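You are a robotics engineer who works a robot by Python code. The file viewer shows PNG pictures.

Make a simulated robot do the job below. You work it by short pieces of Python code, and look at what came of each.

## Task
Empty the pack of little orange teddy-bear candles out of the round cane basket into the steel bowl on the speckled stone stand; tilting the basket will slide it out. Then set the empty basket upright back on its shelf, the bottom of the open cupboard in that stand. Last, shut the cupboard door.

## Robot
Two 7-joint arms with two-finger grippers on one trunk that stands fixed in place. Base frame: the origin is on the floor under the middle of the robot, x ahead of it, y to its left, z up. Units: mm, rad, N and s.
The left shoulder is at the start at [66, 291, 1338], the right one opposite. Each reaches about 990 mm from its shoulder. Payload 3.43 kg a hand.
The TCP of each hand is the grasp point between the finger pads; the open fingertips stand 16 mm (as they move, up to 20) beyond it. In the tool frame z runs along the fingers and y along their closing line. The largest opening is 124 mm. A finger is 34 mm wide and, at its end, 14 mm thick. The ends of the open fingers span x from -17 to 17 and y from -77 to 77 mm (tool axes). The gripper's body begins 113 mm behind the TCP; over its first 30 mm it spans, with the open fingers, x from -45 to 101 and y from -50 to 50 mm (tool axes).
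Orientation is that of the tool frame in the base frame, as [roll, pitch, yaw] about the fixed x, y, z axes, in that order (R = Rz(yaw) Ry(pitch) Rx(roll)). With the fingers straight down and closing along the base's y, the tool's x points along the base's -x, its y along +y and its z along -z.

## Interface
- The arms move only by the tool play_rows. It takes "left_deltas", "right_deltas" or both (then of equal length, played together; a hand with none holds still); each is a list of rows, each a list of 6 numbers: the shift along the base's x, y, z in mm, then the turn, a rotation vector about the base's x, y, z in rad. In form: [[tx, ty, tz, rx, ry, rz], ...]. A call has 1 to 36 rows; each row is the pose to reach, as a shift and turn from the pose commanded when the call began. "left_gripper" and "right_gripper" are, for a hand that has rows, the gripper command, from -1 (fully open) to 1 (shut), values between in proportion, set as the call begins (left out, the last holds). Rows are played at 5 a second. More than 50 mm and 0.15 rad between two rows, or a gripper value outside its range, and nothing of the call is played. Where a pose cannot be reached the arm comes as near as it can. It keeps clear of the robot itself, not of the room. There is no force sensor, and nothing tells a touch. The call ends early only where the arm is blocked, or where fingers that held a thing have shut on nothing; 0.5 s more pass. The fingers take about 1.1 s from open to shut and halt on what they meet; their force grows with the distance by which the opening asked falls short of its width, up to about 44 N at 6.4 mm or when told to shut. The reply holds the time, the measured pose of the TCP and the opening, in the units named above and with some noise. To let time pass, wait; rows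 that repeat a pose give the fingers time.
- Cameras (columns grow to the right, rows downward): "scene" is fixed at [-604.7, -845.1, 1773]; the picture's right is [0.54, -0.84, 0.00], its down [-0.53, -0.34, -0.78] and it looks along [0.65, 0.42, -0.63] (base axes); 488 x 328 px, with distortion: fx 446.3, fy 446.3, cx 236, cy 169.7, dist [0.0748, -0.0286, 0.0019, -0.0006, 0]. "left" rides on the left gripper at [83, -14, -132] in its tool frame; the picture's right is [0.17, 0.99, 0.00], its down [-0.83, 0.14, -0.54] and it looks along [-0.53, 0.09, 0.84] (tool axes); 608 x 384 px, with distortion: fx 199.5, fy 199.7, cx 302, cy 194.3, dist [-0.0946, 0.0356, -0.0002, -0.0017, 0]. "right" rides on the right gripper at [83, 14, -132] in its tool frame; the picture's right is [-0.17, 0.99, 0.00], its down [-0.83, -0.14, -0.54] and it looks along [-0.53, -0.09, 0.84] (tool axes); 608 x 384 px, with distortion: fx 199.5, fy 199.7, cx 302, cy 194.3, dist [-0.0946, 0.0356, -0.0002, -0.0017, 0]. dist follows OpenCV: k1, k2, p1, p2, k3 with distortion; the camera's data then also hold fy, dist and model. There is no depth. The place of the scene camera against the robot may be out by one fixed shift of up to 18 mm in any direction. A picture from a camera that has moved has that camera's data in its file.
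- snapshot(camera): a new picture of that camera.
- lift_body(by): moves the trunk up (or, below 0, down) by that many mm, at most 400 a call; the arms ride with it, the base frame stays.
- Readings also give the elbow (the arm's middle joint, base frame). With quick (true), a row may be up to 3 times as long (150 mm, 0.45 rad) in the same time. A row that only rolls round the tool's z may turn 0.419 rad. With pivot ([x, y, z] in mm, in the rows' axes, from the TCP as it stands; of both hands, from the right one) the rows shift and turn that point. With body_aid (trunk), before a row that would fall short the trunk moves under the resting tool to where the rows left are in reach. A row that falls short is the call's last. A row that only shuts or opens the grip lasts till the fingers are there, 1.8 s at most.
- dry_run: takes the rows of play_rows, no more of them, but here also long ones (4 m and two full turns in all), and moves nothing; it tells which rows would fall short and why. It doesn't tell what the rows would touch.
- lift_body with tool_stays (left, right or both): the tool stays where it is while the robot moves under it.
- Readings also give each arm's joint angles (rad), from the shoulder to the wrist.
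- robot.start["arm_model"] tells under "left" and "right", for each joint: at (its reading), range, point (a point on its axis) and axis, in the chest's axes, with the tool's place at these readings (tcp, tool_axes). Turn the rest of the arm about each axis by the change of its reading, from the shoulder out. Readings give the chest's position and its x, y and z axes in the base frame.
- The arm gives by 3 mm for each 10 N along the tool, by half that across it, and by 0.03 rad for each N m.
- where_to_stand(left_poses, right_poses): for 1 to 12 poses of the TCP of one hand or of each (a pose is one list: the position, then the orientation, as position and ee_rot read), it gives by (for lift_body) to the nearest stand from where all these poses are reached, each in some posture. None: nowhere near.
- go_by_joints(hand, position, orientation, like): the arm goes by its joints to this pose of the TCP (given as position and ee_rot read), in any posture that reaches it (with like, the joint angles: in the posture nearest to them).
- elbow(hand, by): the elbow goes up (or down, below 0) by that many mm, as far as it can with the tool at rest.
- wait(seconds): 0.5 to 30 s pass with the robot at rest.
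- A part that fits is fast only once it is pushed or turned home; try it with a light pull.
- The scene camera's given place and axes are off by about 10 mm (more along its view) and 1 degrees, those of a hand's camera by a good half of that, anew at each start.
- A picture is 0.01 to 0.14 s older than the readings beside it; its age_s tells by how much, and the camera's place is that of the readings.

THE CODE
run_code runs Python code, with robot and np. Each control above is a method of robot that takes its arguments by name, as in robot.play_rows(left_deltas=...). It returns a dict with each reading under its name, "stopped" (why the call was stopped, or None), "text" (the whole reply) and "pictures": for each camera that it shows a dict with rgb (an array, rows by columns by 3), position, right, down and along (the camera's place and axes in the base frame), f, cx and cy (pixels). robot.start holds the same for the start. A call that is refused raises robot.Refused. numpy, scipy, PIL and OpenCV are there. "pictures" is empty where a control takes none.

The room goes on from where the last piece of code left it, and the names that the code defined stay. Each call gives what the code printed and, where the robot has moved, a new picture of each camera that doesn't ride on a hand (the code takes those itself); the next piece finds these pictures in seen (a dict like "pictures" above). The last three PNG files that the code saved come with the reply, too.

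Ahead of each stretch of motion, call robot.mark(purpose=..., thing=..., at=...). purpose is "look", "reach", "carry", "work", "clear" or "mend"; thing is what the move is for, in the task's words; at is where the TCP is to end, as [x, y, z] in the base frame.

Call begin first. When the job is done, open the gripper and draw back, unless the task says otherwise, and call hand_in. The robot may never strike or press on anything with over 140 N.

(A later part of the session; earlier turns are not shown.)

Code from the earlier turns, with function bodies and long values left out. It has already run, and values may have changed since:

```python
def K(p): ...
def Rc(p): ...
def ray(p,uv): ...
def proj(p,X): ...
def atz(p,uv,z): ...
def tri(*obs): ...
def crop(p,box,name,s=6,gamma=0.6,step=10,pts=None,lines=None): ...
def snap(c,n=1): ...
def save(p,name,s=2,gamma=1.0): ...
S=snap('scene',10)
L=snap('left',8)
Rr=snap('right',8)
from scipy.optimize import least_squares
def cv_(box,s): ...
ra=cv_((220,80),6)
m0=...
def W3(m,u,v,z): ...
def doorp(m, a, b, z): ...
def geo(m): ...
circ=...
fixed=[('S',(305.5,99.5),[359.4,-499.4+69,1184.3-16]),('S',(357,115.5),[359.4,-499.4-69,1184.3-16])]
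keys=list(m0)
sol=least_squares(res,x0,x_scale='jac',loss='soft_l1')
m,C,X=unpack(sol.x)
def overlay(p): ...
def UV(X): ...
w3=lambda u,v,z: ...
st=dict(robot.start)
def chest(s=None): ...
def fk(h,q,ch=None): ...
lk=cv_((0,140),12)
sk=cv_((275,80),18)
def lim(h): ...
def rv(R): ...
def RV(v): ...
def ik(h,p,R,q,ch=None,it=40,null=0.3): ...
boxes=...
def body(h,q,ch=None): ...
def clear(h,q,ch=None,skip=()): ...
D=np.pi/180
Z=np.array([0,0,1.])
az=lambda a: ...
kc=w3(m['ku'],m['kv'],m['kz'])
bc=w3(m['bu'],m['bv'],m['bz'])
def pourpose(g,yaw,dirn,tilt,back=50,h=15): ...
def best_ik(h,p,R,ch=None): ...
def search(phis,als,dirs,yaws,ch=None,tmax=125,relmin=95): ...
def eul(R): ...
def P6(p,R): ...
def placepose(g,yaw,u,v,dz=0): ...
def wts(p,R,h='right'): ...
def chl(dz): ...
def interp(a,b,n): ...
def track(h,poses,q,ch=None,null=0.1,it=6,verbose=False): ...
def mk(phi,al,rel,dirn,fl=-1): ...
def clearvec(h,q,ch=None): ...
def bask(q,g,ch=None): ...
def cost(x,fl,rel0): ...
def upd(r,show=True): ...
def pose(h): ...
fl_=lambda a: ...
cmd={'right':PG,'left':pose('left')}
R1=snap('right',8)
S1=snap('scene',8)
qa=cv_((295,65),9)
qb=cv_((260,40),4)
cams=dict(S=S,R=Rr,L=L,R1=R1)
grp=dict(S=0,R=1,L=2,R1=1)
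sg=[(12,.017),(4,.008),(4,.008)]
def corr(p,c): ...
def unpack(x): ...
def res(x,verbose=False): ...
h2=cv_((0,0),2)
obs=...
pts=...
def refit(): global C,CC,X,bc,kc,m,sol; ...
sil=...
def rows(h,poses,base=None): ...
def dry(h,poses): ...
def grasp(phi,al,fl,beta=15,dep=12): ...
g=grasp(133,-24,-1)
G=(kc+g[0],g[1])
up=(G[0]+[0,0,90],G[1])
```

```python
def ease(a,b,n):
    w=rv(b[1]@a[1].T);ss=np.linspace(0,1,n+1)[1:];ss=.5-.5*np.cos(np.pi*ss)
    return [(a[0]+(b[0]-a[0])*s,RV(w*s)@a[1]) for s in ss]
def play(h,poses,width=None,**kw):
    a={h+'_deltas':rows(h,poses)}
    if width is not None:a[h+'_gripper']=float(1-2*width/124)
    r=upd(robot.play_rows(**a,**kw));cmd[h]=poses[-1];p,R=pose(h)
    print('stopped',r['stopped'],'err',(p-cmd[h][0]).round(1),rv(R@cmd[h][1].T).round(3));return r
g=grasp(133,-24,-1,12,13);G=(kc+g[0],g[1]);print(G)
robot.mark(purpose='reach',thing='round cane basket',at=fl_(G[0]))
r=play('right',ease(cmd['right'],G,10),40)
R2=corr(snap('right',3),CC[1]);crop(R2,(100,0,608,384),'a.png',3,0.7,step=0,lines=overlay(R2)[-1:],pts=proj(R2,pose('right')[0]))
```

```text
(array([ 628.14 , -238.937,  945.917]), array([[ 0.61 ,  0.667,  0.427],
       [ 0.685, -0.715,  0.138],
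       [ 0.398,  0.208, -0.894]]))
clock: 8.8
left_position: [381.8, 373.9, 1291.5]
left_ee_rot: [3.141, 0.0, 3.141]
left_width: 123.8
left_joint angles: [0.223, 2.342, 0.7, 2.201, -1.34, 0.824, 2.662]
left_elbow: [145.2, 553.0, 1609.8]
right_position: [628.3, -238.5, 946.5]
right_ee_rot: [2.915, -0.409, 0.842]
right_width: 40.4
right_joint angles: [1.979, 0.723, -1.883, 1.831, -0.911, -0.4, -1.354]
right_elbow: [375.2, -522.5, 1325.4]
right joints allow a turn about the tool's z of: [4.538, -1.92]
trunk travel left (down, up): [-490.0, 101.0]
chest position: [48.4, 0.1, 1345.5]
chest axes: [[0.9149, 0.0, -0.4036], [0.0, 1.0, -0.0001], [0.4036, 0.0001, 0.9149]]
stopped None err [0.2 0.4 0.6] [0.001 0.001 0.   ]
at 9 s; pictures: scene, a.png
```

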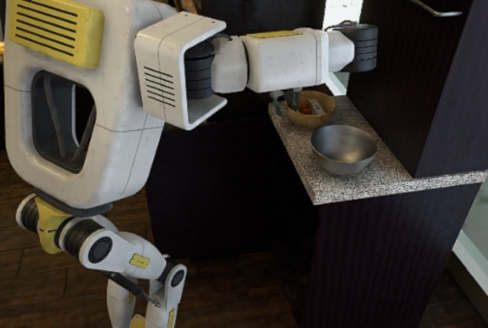

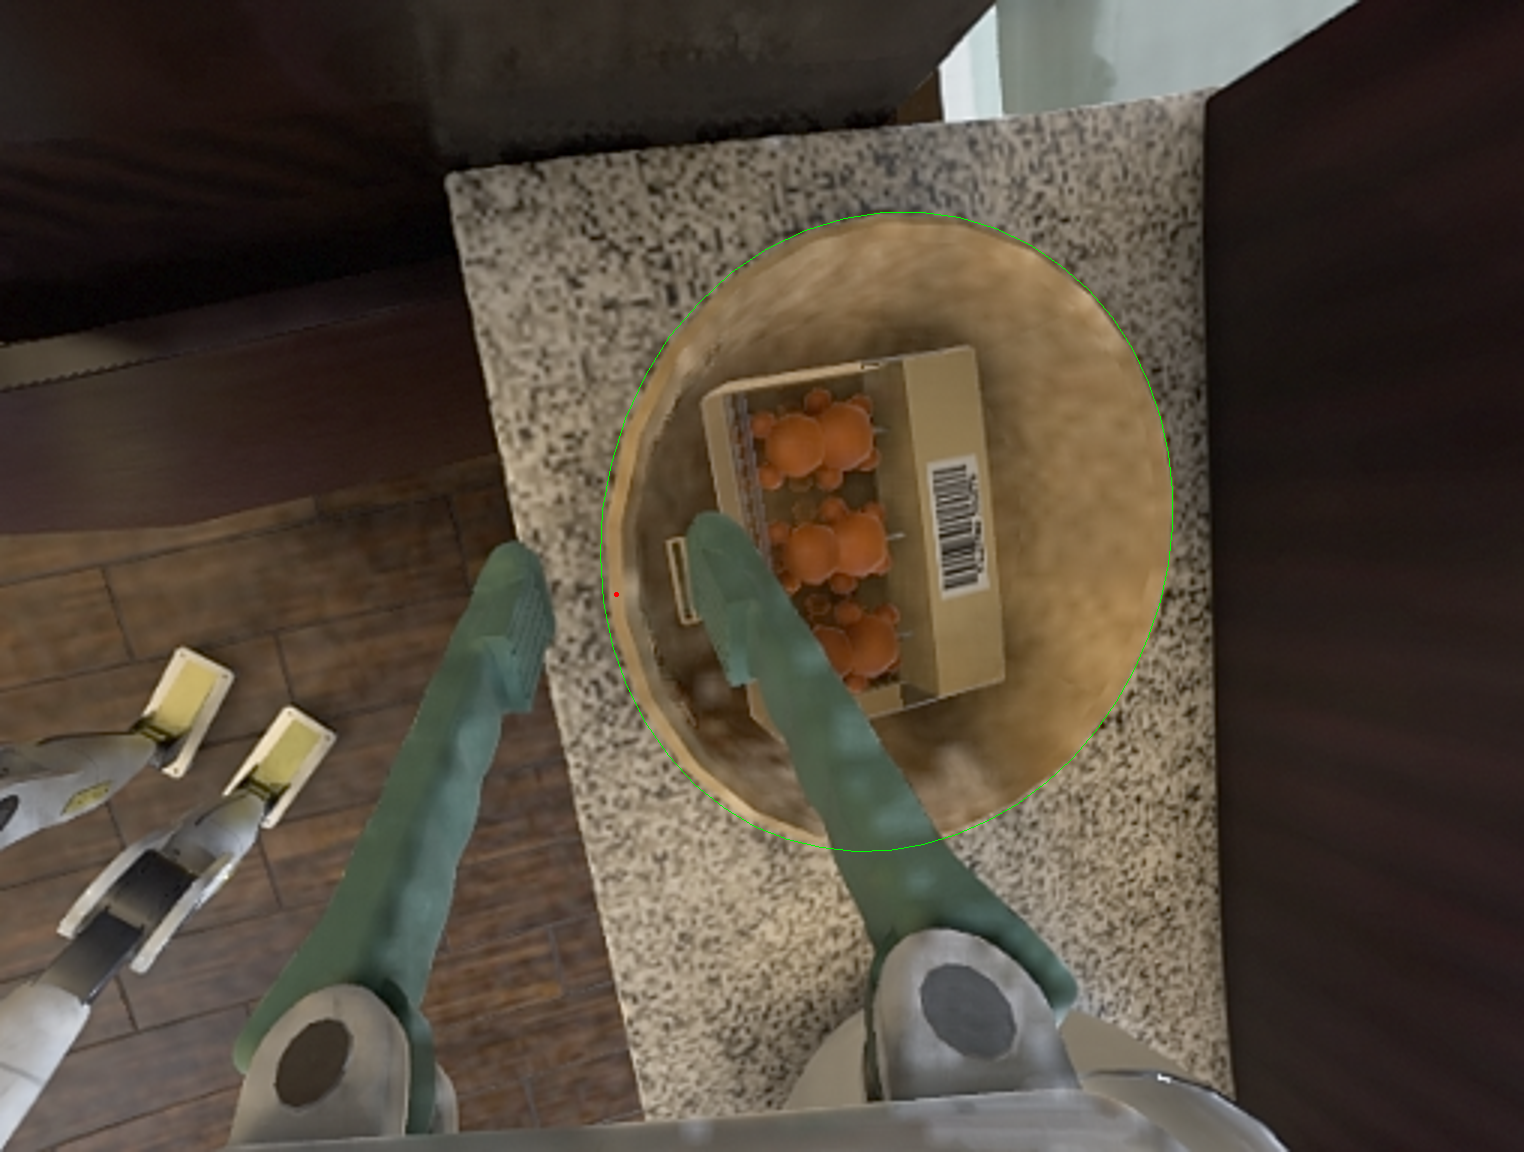

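```python
r=play('right',[G],0)
R3=corr(snap('right',3),CC[1]);crop(R3,(100,0,608,384),'a.png',3,0.7,step=0,lines=overlay(R3)[-1:])
```

```text
clock: 9.7
left_position: [382.0, 373.8, 1291.2]
left_ee_rot: [3.141, 0.0, 3.141]
left_width: 123.8
left_joint angles: [0.223, 2.342, 0.7, 2.201, -1.339, 0.824, 2.662]
left_elbow: [145.2, 553.0, 1609.8]
right_position: [628.3, -238.6, 946.2]
right_ee_rot: [2.914, -0.406, 0.843]
right_width: 6.7
right_joint angles: [1.979, 0.723, -1.883, 1.831, -0.913, -0.4, -1.356]
right_elbow: [377.4, -520.5, 1324.7]
right joints allow a turn about the tool's z of: [4.538, -1.92]
trunk travel left (down, up): [-490.0, 101.0]
chest position: [48.6, -0.0, 1345.5]
chest axes: [[0.9149, 0.0, -0.4038], [0.0, 1.0, 0.0], [0.4038, 0.0, 0.9149]]
stopped None err [0.2 0.3 0.3] [-0.002  0.003  0.001]
at 10 s; pictures: scene, a.png
```

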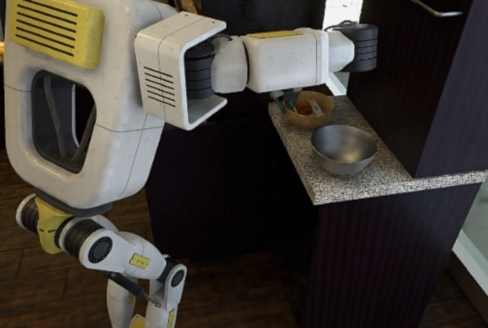

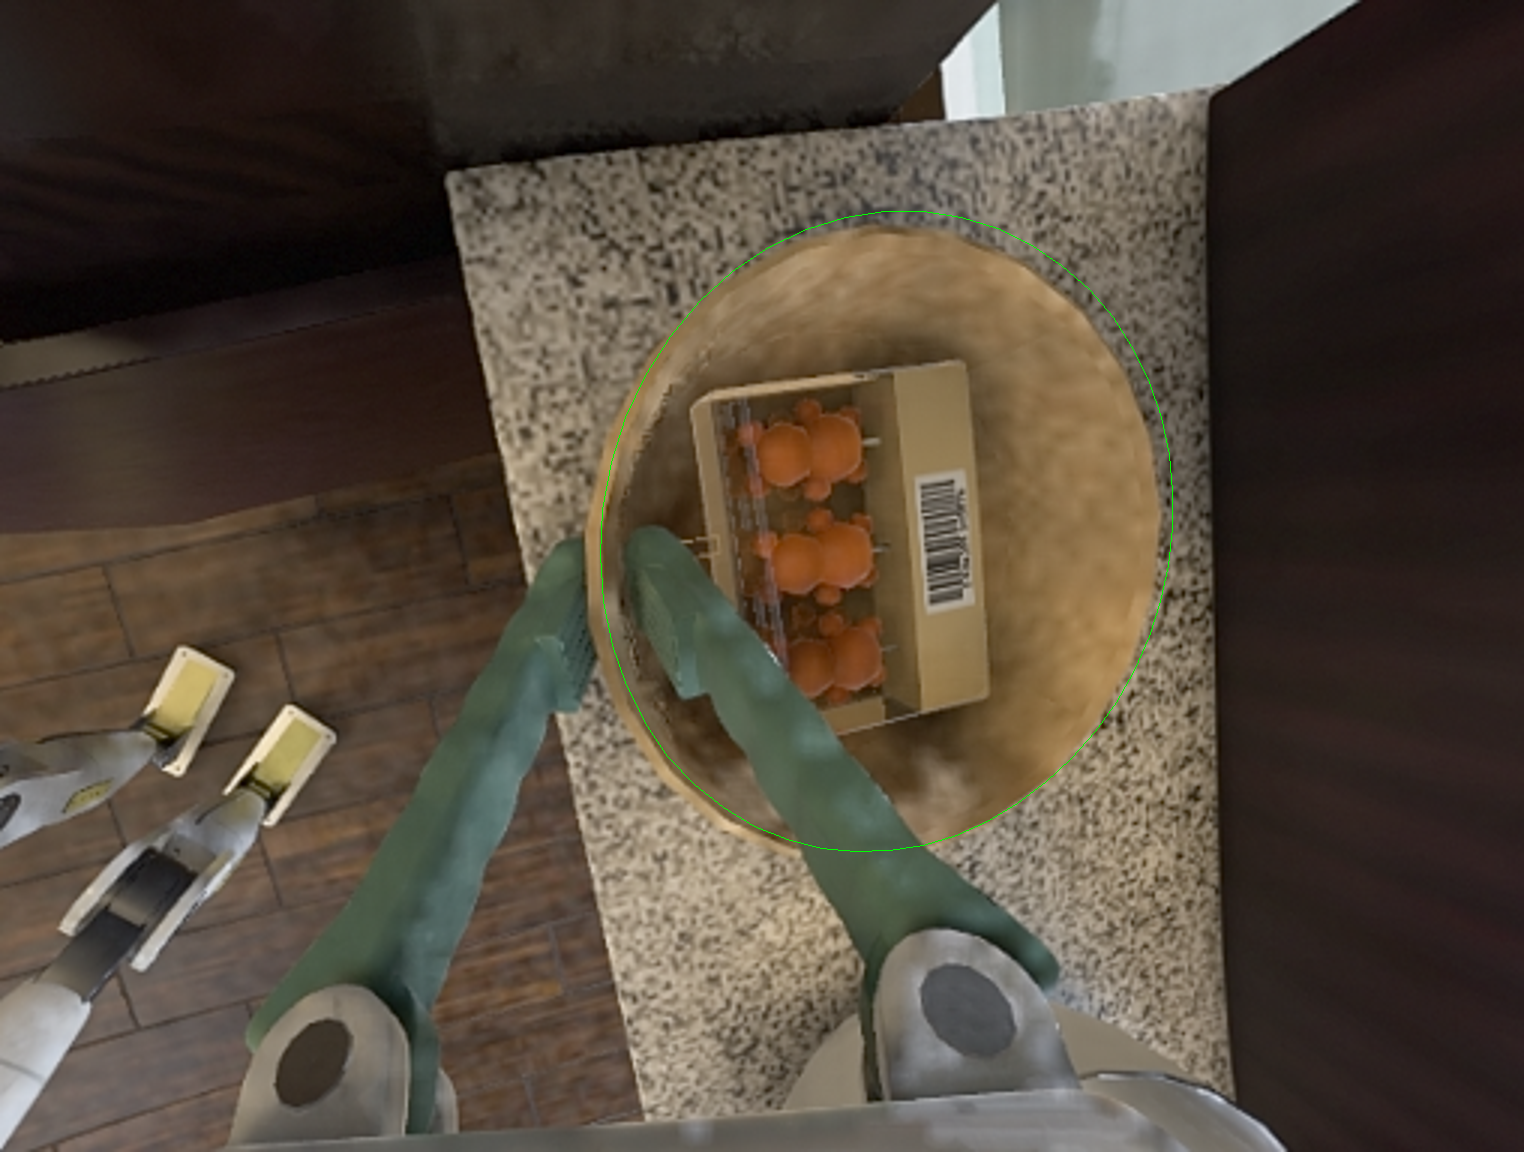

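```python
from scipy.spatial import cKDTree
def surf(prof,n=48):
    d=np.linspace(0,prof[-1][0],16);r=np.interp(d,*zip(*prof));t=np.linspace(0,2*np.pi,n,endpoint=False)
    return np.array([[ri*np.cos(a),ri*np.sin(a),-di] for ri,di in zip(r,d) for a in t])
KS=surf([(0,90),(20,87),(40,81),(50,76),(60,66),(71,50)]);BT=cKDTree(bc+surf([(0,99),(20,96),(40,89),(60,75),(83,45)],150))
def bpose(T,g_=None):
    g_=g_ or g;Rb=T[1]@g_[1].T;return T[0]-Rb@g_[0],Rb
def kclear(T):
    c,Rb=bpose(T);Pn=c+KS@Rb.T;U=UV(Pn);o=[(round(BT.query(Pn)[0].min()),'bowl')]
    for n,(a,b) in boxes.items():o.append((round(np.linalg.norm(np.maximum(np.maximum(a-U,U-b),0),axis=1).min()),n))
    return min(o)
boxes['counter']=([0,0,838],[540,600,888]);boxes['upper']=([4,312,888],[540,600,2200]);boxes['fl']=([2,30,0],[540,540,112])
def pourpose(g,yaw,dirn,tilt,back=None,h=12):
    d=az(dirn);Rt=RV(np.cross(Z,d)*tilt*D);Rb=Rt@RV(Z*yaw*D)
    back=np.interp(tilt,[0,60,140],[75,55,48])
    lip=bc-d*back+Z*np.interp(tilt,[0,20,45,70,90,140],[92,78,50,22,8,6]);c=lip-Rt@d*m['kr']
    return c+Rb@g[0],Rb@g[1]
def bez(Ps,s):
    Ps=[np.array(p,float) for p in Ps]
    while len(Ps)>1:Ps=[a+(b-a)*s for a,b in zip(Ps,Ps[1:])]
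    return Ps[0]
def sm(x): x=np.clip(x,0,1);return x*x*(3-2*x)
def resample(f,dp=35,dr=0.11,ramp=2.5):
    ss=np.linspace(0,1,400);T=[f(s) for s in ss]
    Lc=np.r_[0,np.cumsum([max(np.linalg.norm(b[0]-a[0])/dp,np.linalg.norm(rv(b[1]@a[1].T))/dr) for a,b in zip(T,T[1:])])]
    n=int(np.ceil(Lc[-1]+ramp));k=np.arange(n)+.5;v=np.minimum(1,np.minimum(k,n-k)/ramp);c=np.cumsum(v)/v.sum()*Lc[-1]
    return [f(s) for s in np.interp(c,Lc,ss)]
def tool(c,Rb): return c+Rb@g[0],Rb@g[1]
dirn,yaw=-114,-73
P20=pourpose(g,yaw,dirn,20);c1,Rb1=bpose(P20)
def f(s):
    c=bez([kc,kc+[0,0,110],c1+[30,25,10],c1],s);return tool(c,RV(np.cross(Z,az(dirn))*20*D*sm((s-.5)/.5))@RV(Z*yaw*D*sm((s-.05)/.95)))
carry=resample(f,30,0.10)
pour=[pourpose(g,yaw,dirn,t) for t in np.arange(26,141,6)]
q=np.array(st['right_joint angles']);a=track('right',carry+pour,q,null=0.02)
for T,qq in zip(carry+pour,a[4]):print(T[0].round(),qq.round(2),clear('right',qq),kclear(T))
print(len(carry),dry('right',carry+pour[1::2]))
```

```text
[ 628. -239.  952.] [ 1.99  0.73 -1.88  1.84 -0.92 -0.4  -1.35] (96, 'counter', 13) (5, 'counter')
[ 627. -239.  969.] [ 2.02  0.73 -1.87  1.86 -0.96 -0.38 -1.32] (112, 'panel', 12) (22, 'counter')
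[ 625. -239.  997.] [ 2.07  0.72 -1.84  1.9  -1.05 -0.38 -1.19] (112, 'panel', 12) (51, 'counter')
[ 623. -237. 1015.] [ 2.1   0.69 -1.83  1.92 -1.13 -0.38 -1.03] (111, 'panel', 12) (69, 'counter')
[ 623. -236. 1027.] [ 2.13  0.66 -1.82  1.92 -1.2  -0.38 -0.88] (109, 'panel', 12) (73, 'bowl')
[ 623. -236. 1036.] [ 2.15  0.62 -1.82  1.92 -1.26 -0.38 -0.74] (108, 'panel', 12) (70, 'bowl')
[ 623. -237. 1043.] [ 2.17  0.58 -1.83  1.91 -1.31 -0.37 -0.61] (107, 'panel', 12) (68, 'bowl')
[ 623. -238. 1049.] [ 2.19  0.54 -1.84  1.89 -1.36 -0.35 -0.49] (107, 'panel', 12) (65, 'bowl')
[ 624. -240. 1054.] [ 2.21  0.51 -1.85  1.87 -1.4  -0.33 -0.38] (108, 'panel', 12) (63, 'bowl')
[ 624. -243. 1060.] [ 2.23  0.49 -1.86  1.86 -1.42 -0.31 -0.28] (111, 'panel', 12) (61, 'bowl')
[ 625. -247. 1066.] [ 2.24  0.49 -1.86  1.85 -1.43 -0.29 -0.18] (118, 'panel', 12) (58, 'bowl')
[ 625. -251. 1072.] [ 2.26  0.5  -1.86  1.85 -1.44 -0.27 -0.1 ] (127, 'panel', 12) (55, 'bowl')
[ 624. -256. 1078.] [ 2.27  0.52 -1.86  1.85 -1.43 -0.25 -0.02] (138, 'panel', 12) (52, 'bowl')
[ 623. -262. 1084.] [ 2.29  0.55 -1.86  1.86 -1.42 -0.23  0.05] (146, 'panel', 11) (49, 'bowl')
[ 621. -269. 1090.] [ 2.3   0.58 -1.85  1.88 -1.4  -0.21  0.11] (144, 'uh', 4) (45, 'bowl')
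[ 617. -278. 1095.] [ 2.31  0.63 -1.85  1.9  -1.38 -0.19  0.17] (140, 'uh', 4) (40, 'bowl')
[ 612. -286. 1097.] [ 2.32  0.68 -1.85  1.93 -1.37 -0.18  0.2 ] (137, 'uh', 4) (35, 'bowl')
[ 608. -290. 1096.] [ 2.33  0.69 -1.85  1.95 -1.36 -0.18  0.21] (136, 'uh', 4) (32, 'bowl')
[ 605. -297. 1107.] [ 2.33  0.8  -1.83  2.01 -1.29 -0.19  0.19] (136, 'uh', 4) (31, 'bowl')
[ 601. -306. 1116.] [ 2.33  0.91 -1.81  2.06 -1.21 -0.19  0.15] (136, 'uh', 12) (29, 'bowl')
[ 597. -316. 1125.] [ 2.32  1.03 -1.78  2.1  -1.13 -0.19  0.09] (128, 'uh', 12) (27, 'bowl')
[ 592. -328. 1133.] [ 2.3   1.15 -1.76  2.13 -1.03 -0.17  0.03] (122, 'uh', 12) (25, 'bowl')
[ 586. -341. 1140.] [ 2.27  1.26 -1.75  2.15 -0.93 -0.13 -0.04] (118, 'uh', 12) (23, 'bowl')
[ 579. -355. 1145.] [ 2.23  1.37 -1.74  2.16 -0.81 -0.08 -0.11] (116, 'uh', 12) (21, 'bowl')
[ 573. -370. 1148.] [ 2.19  1.47 -1.74  2.16 -0.69 -0.02 -0.17] (118, 'uh', 12) (19, 'bowl')
[ 566. -385. 1151.] [ 2.15  1.56 -1.76  2.14 -0.56  0.06 -0.23] (123, 'uh', 12) (17, 'bowl')
[ 559. -400. 1153.] [ 2.11  1.63 -1.79  2.12 -0.42  0.16 -0.27] (122, 'upper', 12) (17, 'bowl')
[ 552. -416. 1154.] [ 2.07  1.68 -1.84  2.09 -0.28  0.26 -0.29] (113, 'upper', 12) (17, 'bowl')
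[ 545. -433. 1153.] [ 2.03  1.72 -1.9   2.04 -0.13  0.36 -0.29] (106, 'upper', 12) (18, 'bowl')
[ 537. -450. 1152.] [ 2.    1.74 -1.97  1.99  0.04  0.47 -0.26] (98, 'upper', 12) (19, 'bowl')
[ 529. -467. 1151.] [ 1.99  1.74 -2.06  1.93  0.23  0.57 -0.2 ] (92, 'upper', 12) (23, 'bowl')
[ 522. -484. 1149.] [ 1.98  1.71 -2.18  1.86  0.46  0.65 -0.1 ] (86, 'upper', 12) (27, 'bowl')
[ 515. -500. 1145.] [ 1.97  1.65 -2.33  1.76  0.77  0.7   0.05] (82, 'upper', 12) (31, 'bowl')
[ 507. -516. 1139.] [ 1.9   1.53 -2.48  1.62  1.19  0.68  0.28] (80, 'upper', 12) (35, 'bowl')
[ 501. -532. 1131.] [ 1.62  1.4  -2.38  1.44  1.47  0.58  0.49] (64, 'bowl', 11) (38, 'bowl')
[ 494. -547. 1121.] [ 1.17  1.33 -1.96  1.28  1.47  0.57  0.65] (33, 'bowl', 11) (38, 'bowl')
[ 488. -560. 1110.] [ 0.77  1.22 -1.46  1.12  1.47  0.63  0.81] (14, 'bowl', 13) (38, 'bowl')
[ 482. -573. 1098.] [ 0.47  1.03 -0.8   1.02  1.47  0.92  0.96] (29, 'bowl', 11) (37, 'bowl')
18 every row is in reach
at 10 s; pictures: scene
```

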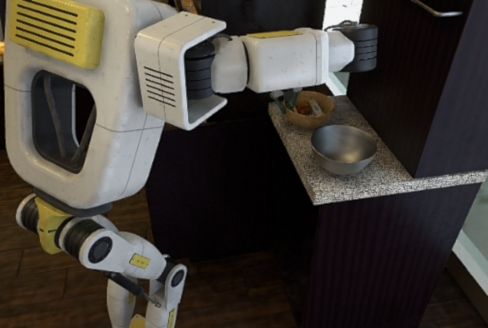

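```python
robot.mark(purpose='carry',thing='round cane basket with the pack of candles',at=fl_(carry[-1][0]))
r=play('right',carry)
def circ3(c,Rb,r): t=np.linspace(0,2*np.pi,60);return c+r*np.c_[np.cos(t),np.sin(t),0*t]@Rb.T
def look(gam=0.7):
    p=corr(snap('right',3),CC[1]);s=corr(snap('scene',3),CC[0]);c,Rb=bpose(pose('right'))
    crop(p,(100,0,608,384),'a.png',3,gam,step=0,lines=[proj(p,circ3(c,Rb,m['kr'])),proj(p,circ3(bc,np.eye(3),m['br']))])
    crop(s,(220,0,488,220),'b.png',5,gam,step=0,lines=[proj(s,circ3(c,Rb,m['kr']))]);return p,s
R4,S4=look()
```

```text
clock: 13.9
left_position: [382.4, 373.9, 1291.1]
left_ee_rot: [3.141, 0.0, 3.141]
left_width: 123.8
left_joint angles: [0.223, 2.342, 0.7, 2.201, -1.34, 0.824, 2.662]
left_elbow: [145.2, 553.0, 1609.8]
right_position: [607.5, -290.7, 1097.8]
right_ee_rot: [-2.998, -0.377, -0.578]
right_width: 6.7
right_joint angles: [2.452, 0.653, -2.04, 1.955, -1.227, -0.127, 0.241]
right_elbow: [362.0, -502.1, 1469.3]
right joints allow a turn about the tool's z of: [2.793, -3.316]
trunk travel left (down, up): [-490.0, 101.0]
chest position: [48.9, 0.3, 1345.3]
chest axes: [[0.9147, -0.0002, -0.4042], [0.0001, 1.0, -0.0002], [0.4042, 0.0002, 0.9147]]
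stopped None err [-0.9 -1.   1.4] [-0.003  0.004 -0.002]
at 14 s; pictures: scene, a.png, b.png
```

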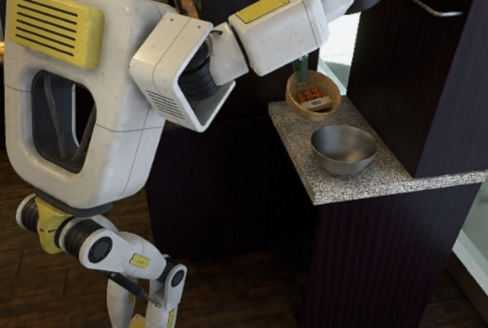

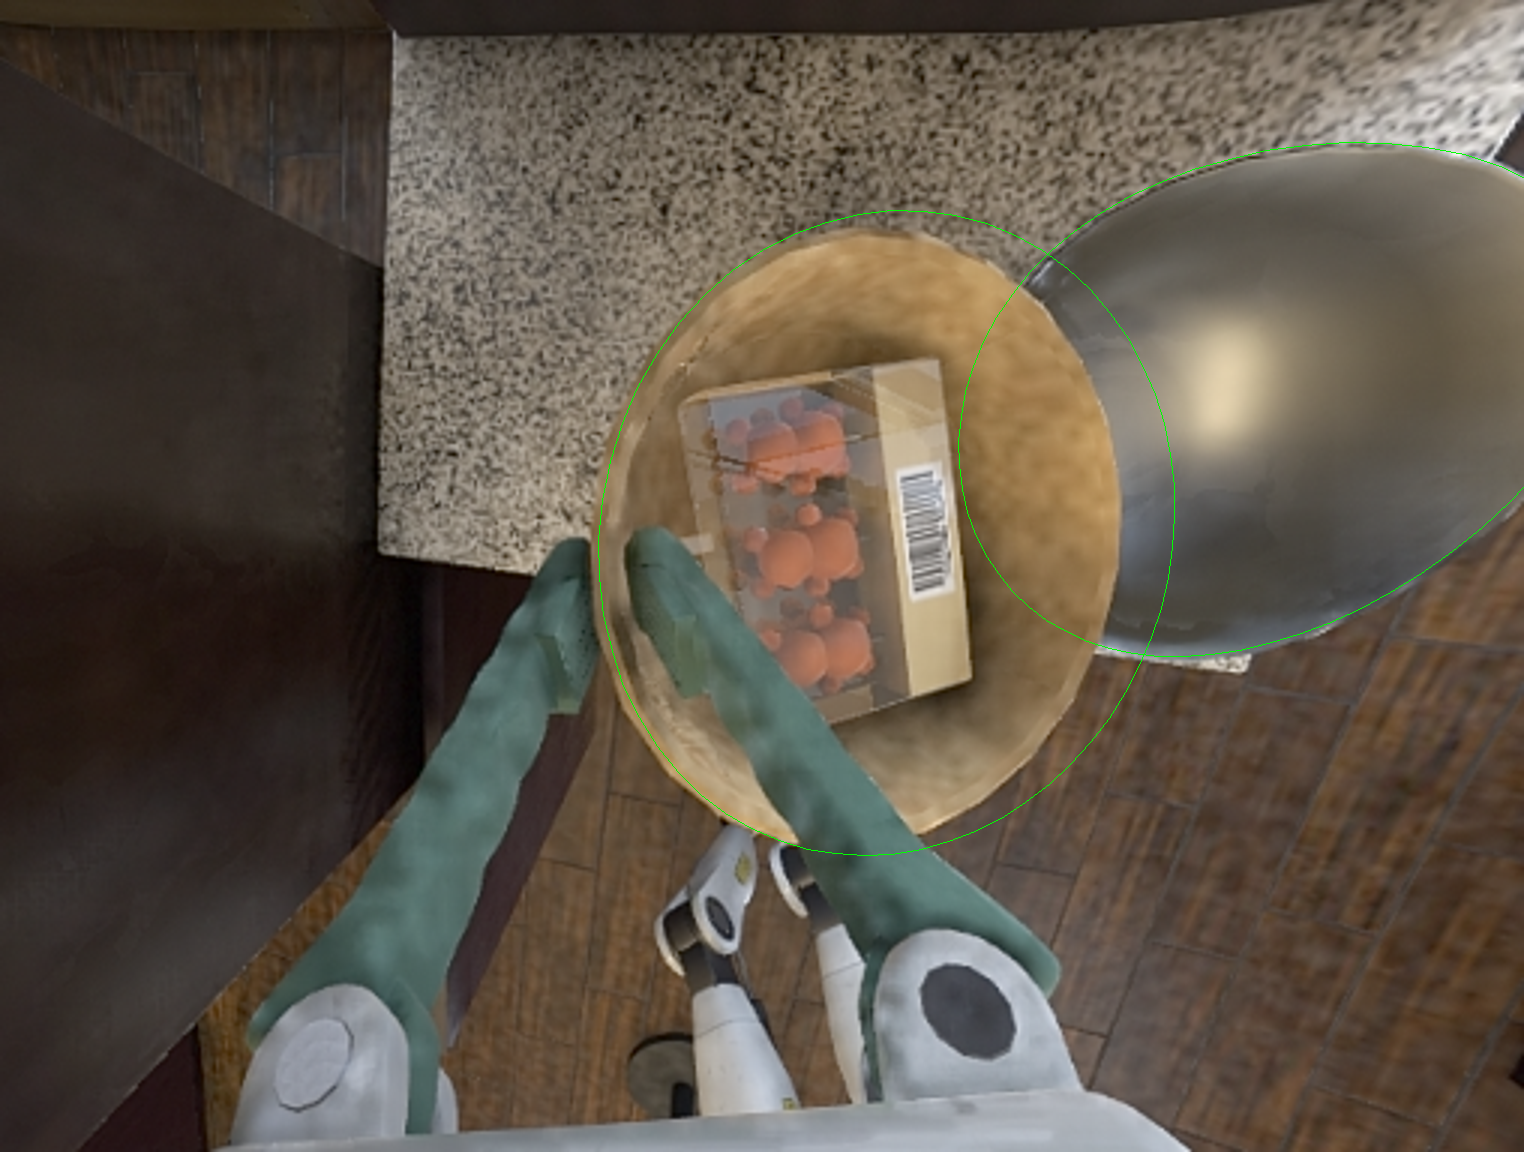

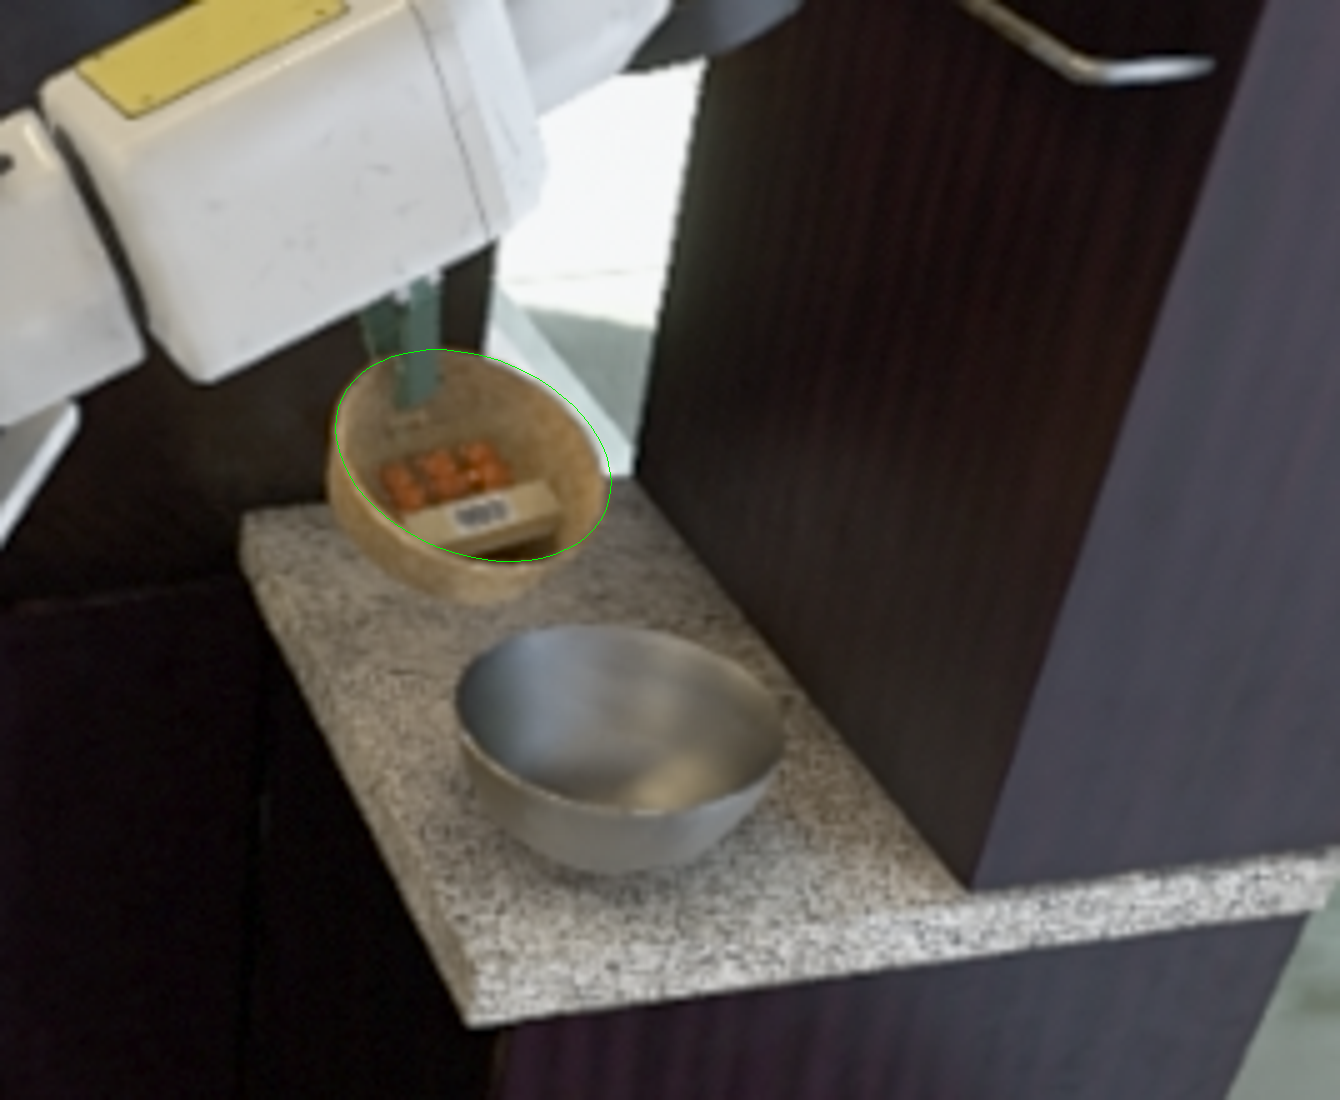

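```python
ha=cv_((100,0),3)
def fitrim(p,us,T,g0):
    c0,Rb0=bpose(T,g0)
    def f(x):
        c=c0+x[:3];Rb=Rb0@RV([x[3],x[4],0]);n=Rb[:,2];r=[]
        for uv in us:
            o,d=ray(p,uv);q=o+d*((c-o)@n)/(d@n);r.append(np.linalg.norm(q-c)-m['kr'])
        return np.r_[r,(c+Rb@g0[0]-T[0])/8]
    s=least_squares(f,np.zeros(5));c=c0+s.x[:3];Rb=Rb0@RV([s.x[3],s.x[4],0]);print('shift',s.x[:3].round(1),'rot deg',(s.x[3:]/D).round(1),'res',s.fun.round(1))
    return Rb.T@(T[0]-c),Rb.T@T[1]
g0=g
g=fitrim(R4,ha((880,227),(780,252),(690,326),(625,425),(592,560),(615,700),(690,803),(780,843),(930,833),(1030,760),(1095,650),(1121,520),(1100,390),(1030,288),(960,243)),pose('right'),g0);print(g,g0)
print(bask(np.array(st['right_joint angles']),g),bc)
pour=[pourpose(g,yaw,dirn,t) for t in np.arange(30,141,5)]
print(dry('right',pour))
a=track('right',pour,np.array(st['right_joint angles']),null=0.05)
for T,qq in zip(pour,a[4]):print(T[0].round(),qq.round(2),clear('right',qq),kclear(T))
```

```text
shift [-0.9  5.3 -5. ] rot deg [5.2 2. ] res [ 0.6  0.1 -1.1 -0.4  0.6  0.8  0.3 -1.5  0.3  0.8 -0.3 -0.5  0.1 -0.2  0.3 -0.2  0.4  0.3]
(array([-52.693,  60.669, -13.927]), array([[ 0.597,  0.658,  0.458],
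       [ 0.719, -0.692,  0.057],
       [ 0.355,  0.295, -0.887]])) (array([-56.932,  61.052, -12.716]), array([[ 0.61 ,  0.667,  0.427],
       [ 0.685, -0.715,  0.138],
       [ 0.398,  0.208, -0.894]]))
(24.949738164581916, -120.1031844415774, -46.427594145948255, array([ 526.629, -426.341, 1038.83 ]), array([-0.502, -0.865,  0.   ])) [ 505.088 -500.246  971.548]
every row is in reach
[ 604. -306. 1111.] [ 2.47  0.78 -2.02  1.98 -1.17 -0.08  0.15] (134, 'uh', 12) (30, 'bowl')
[ 601. -314. 1118.] [ 2.47  0.88 -2.    2.02 -1.12 -0.09  0.12] (127, 'uh', 12) (28, 'bowl')
[ 597. -322. 1125.] [ 2.47  0.98 -1.97  2.06 -1.07 -0.09  0.07] (120, 'uh', 12) (27, 'bowl')
[ 592. -332. 1131.] [ 2.46  1.09 -1.95  2.08 -1.01 -0.08  0.02] (115, 'uh', 12) (25, 'bowl')
[ 587. -343. 1136.] [ 2.43  1.19 -1.93  2.1  -0.95 -0.07 -0.04] (111, 'uh', 12) (23, 'bowl')
[ 582. -354. 1140.] [ 2.41  1.29 -1.9   2.12 -0.89 -0.04 -0.09] (108, 'uh', 12) (22, 'bowl')
[ 577. -367. 1144.] [ 2.37  1.38 -1.89  2.12 -0.81  0.01 -0.15] (108, 'uh', 12) (20, 'bowl')
[ 572. -378. 1146.] [ 2.33  1.46 -1.88  2.11 -0.73  0.06 -0.21] (111, 'uh', 12) (18, 'bowl')
[ 566. -391. 1147.] [ 2.29  1.53 -1.88  2.1  -0.63  0.12 -0.25] (116, 'uh', 12) (16, 'bowl')
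[ 560. -404. 1149.] [ 2.25  1.6  -1.88  2.08 -0.54  0.2  -0.29] (114, 'upper', 12) (17, 'bowl')
[ 554. -417. 1150.] [ 2.21  1.65 -1.9   2.06 -0.43  0.28 -0.32] (106, 'upper', 12) (17, 'bowl')
[ 548. -430. 1150.] [ 2.17  1.69 -1.93  2.03 -0.32  0.36 -0.33] (100, 'upper', 12) (17, 'bowl')
[ 542. -444. 1148.] [ 2.13  1.72 -1.97  1.99 -0.19  0.45 -0.33] (93, 'upper', 12) (18, 'bowl')
[ 536. -458. 1148.] [ 2.1   1.74 -2.02  1.94 -0.05  0.54 -0.3 ] (87, 'upper', 12) (21, 'bowl')
[ 530. -472. 1148.] [ 2.08  1.74 -2.09  1.89  0.11  0.62 -0.25] (81, 'upper', 12) (24, 'bowl')
[ 524. -486. 1145.] [ 2.06  1.72 -2.17  1.83  0.3   0.7  -0.18] (76, 'upper', 12) (28, 'bowl')
[ 518. -499. 1142.] [ 2.04  1.69 -2.29  1.76  0.55  0.76 -0.06] (72, 'upper', 12) (31, 'bowl')
[ 512. -513. 1137.] [ 2.01  1.6  -2.43  1.66  0.9   0.77  0.13] (71, 'upper', 12) (34, 'bowl')
[ 506. -525. 1131.] [ 1.84  1.47 -2.48  1.51  1.32  0.7   0.37] (70, 'upper', 12) (37, 'bowl')
[ 501. -538. 1124.] [ 1.49  1.38 -2.24  1.35  1.47  0.64  0.54] (63, 'bowl', 11) (38, 'bowl')
[ 495. -549. 1116.] [ 1.08  1.32 -1.81  1.21  1.47  0.66  0.68] (41, 'bowl', 11) (38, 'bowl')
[ 491. -560. 1107.] [ 0.7   1.21 -1.28  1.09  1.47  0.78  0.81] (35, 'bowl', 11) (38, 'bowl')
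[ 486. -571. 1097.] [ 0.46  1.03 -0.68  1.03  1.47  1.07  0.92] (42, 'bowl', 11) (37, 'bowl')
at 14 s; pictures: scene
```

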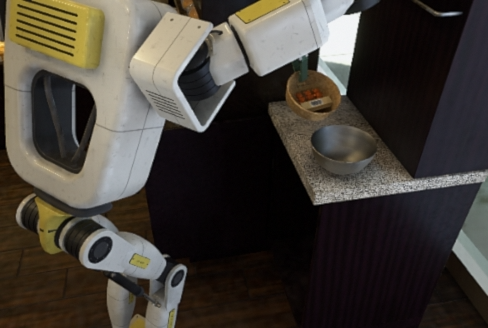

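```python
tilts=[28,33,39,45,51,57,63,69,75,80,85,90,94,98,102,106,109,111,112]
pour=[pourpose(g,yaw,dirn,t) for t in tilts]
robot.mark(purpose='work',thing='tilt the basket to slide the pack of candles into the steel bowl',at=fl_(pour[-1][0]))
r=play('right',pour)
R5,S5=look()
```

```text
clock: 18.2
left_position: [382.1, 373.6, 1291.3]
left_ee_rot: [3.141, 0.0, 3.141]
left_width: 123.8
left_joint angles: [0.222, 2.342, 0.7, 2.201, -1.339, 0.824, 2.662]
left_elbow: [145.2, 553.0, 1609.8]
right_position: [516.8, -504.2, 1140.8]
right_ee_rot: [-1.53, 0.112, -0.765]
right_width: 6.7
right_joint angles: [2.178, 1.676, -2.449, 1.73, 0.618, 0.78, -0.016]
right_elbow: [49.6, -675.4, 1313.2]
right joints allow a turn about the tool's z of: [2.967, -2.967]
trunk travel left (down, up): [-490.0, 101.0]
chest position: [48.5, -0.1, 1345.8]
chest axes: [[0.9151, 0.0, -0.4033], [0.0, 1.0, 0.0001], [0.4033, -0.0001, 0.9151]]
stopped None err [1.4 0.4 0.6] [-0.006  0.003  0.001]
at 18 s; pictures: scene, a.png, b.png
```

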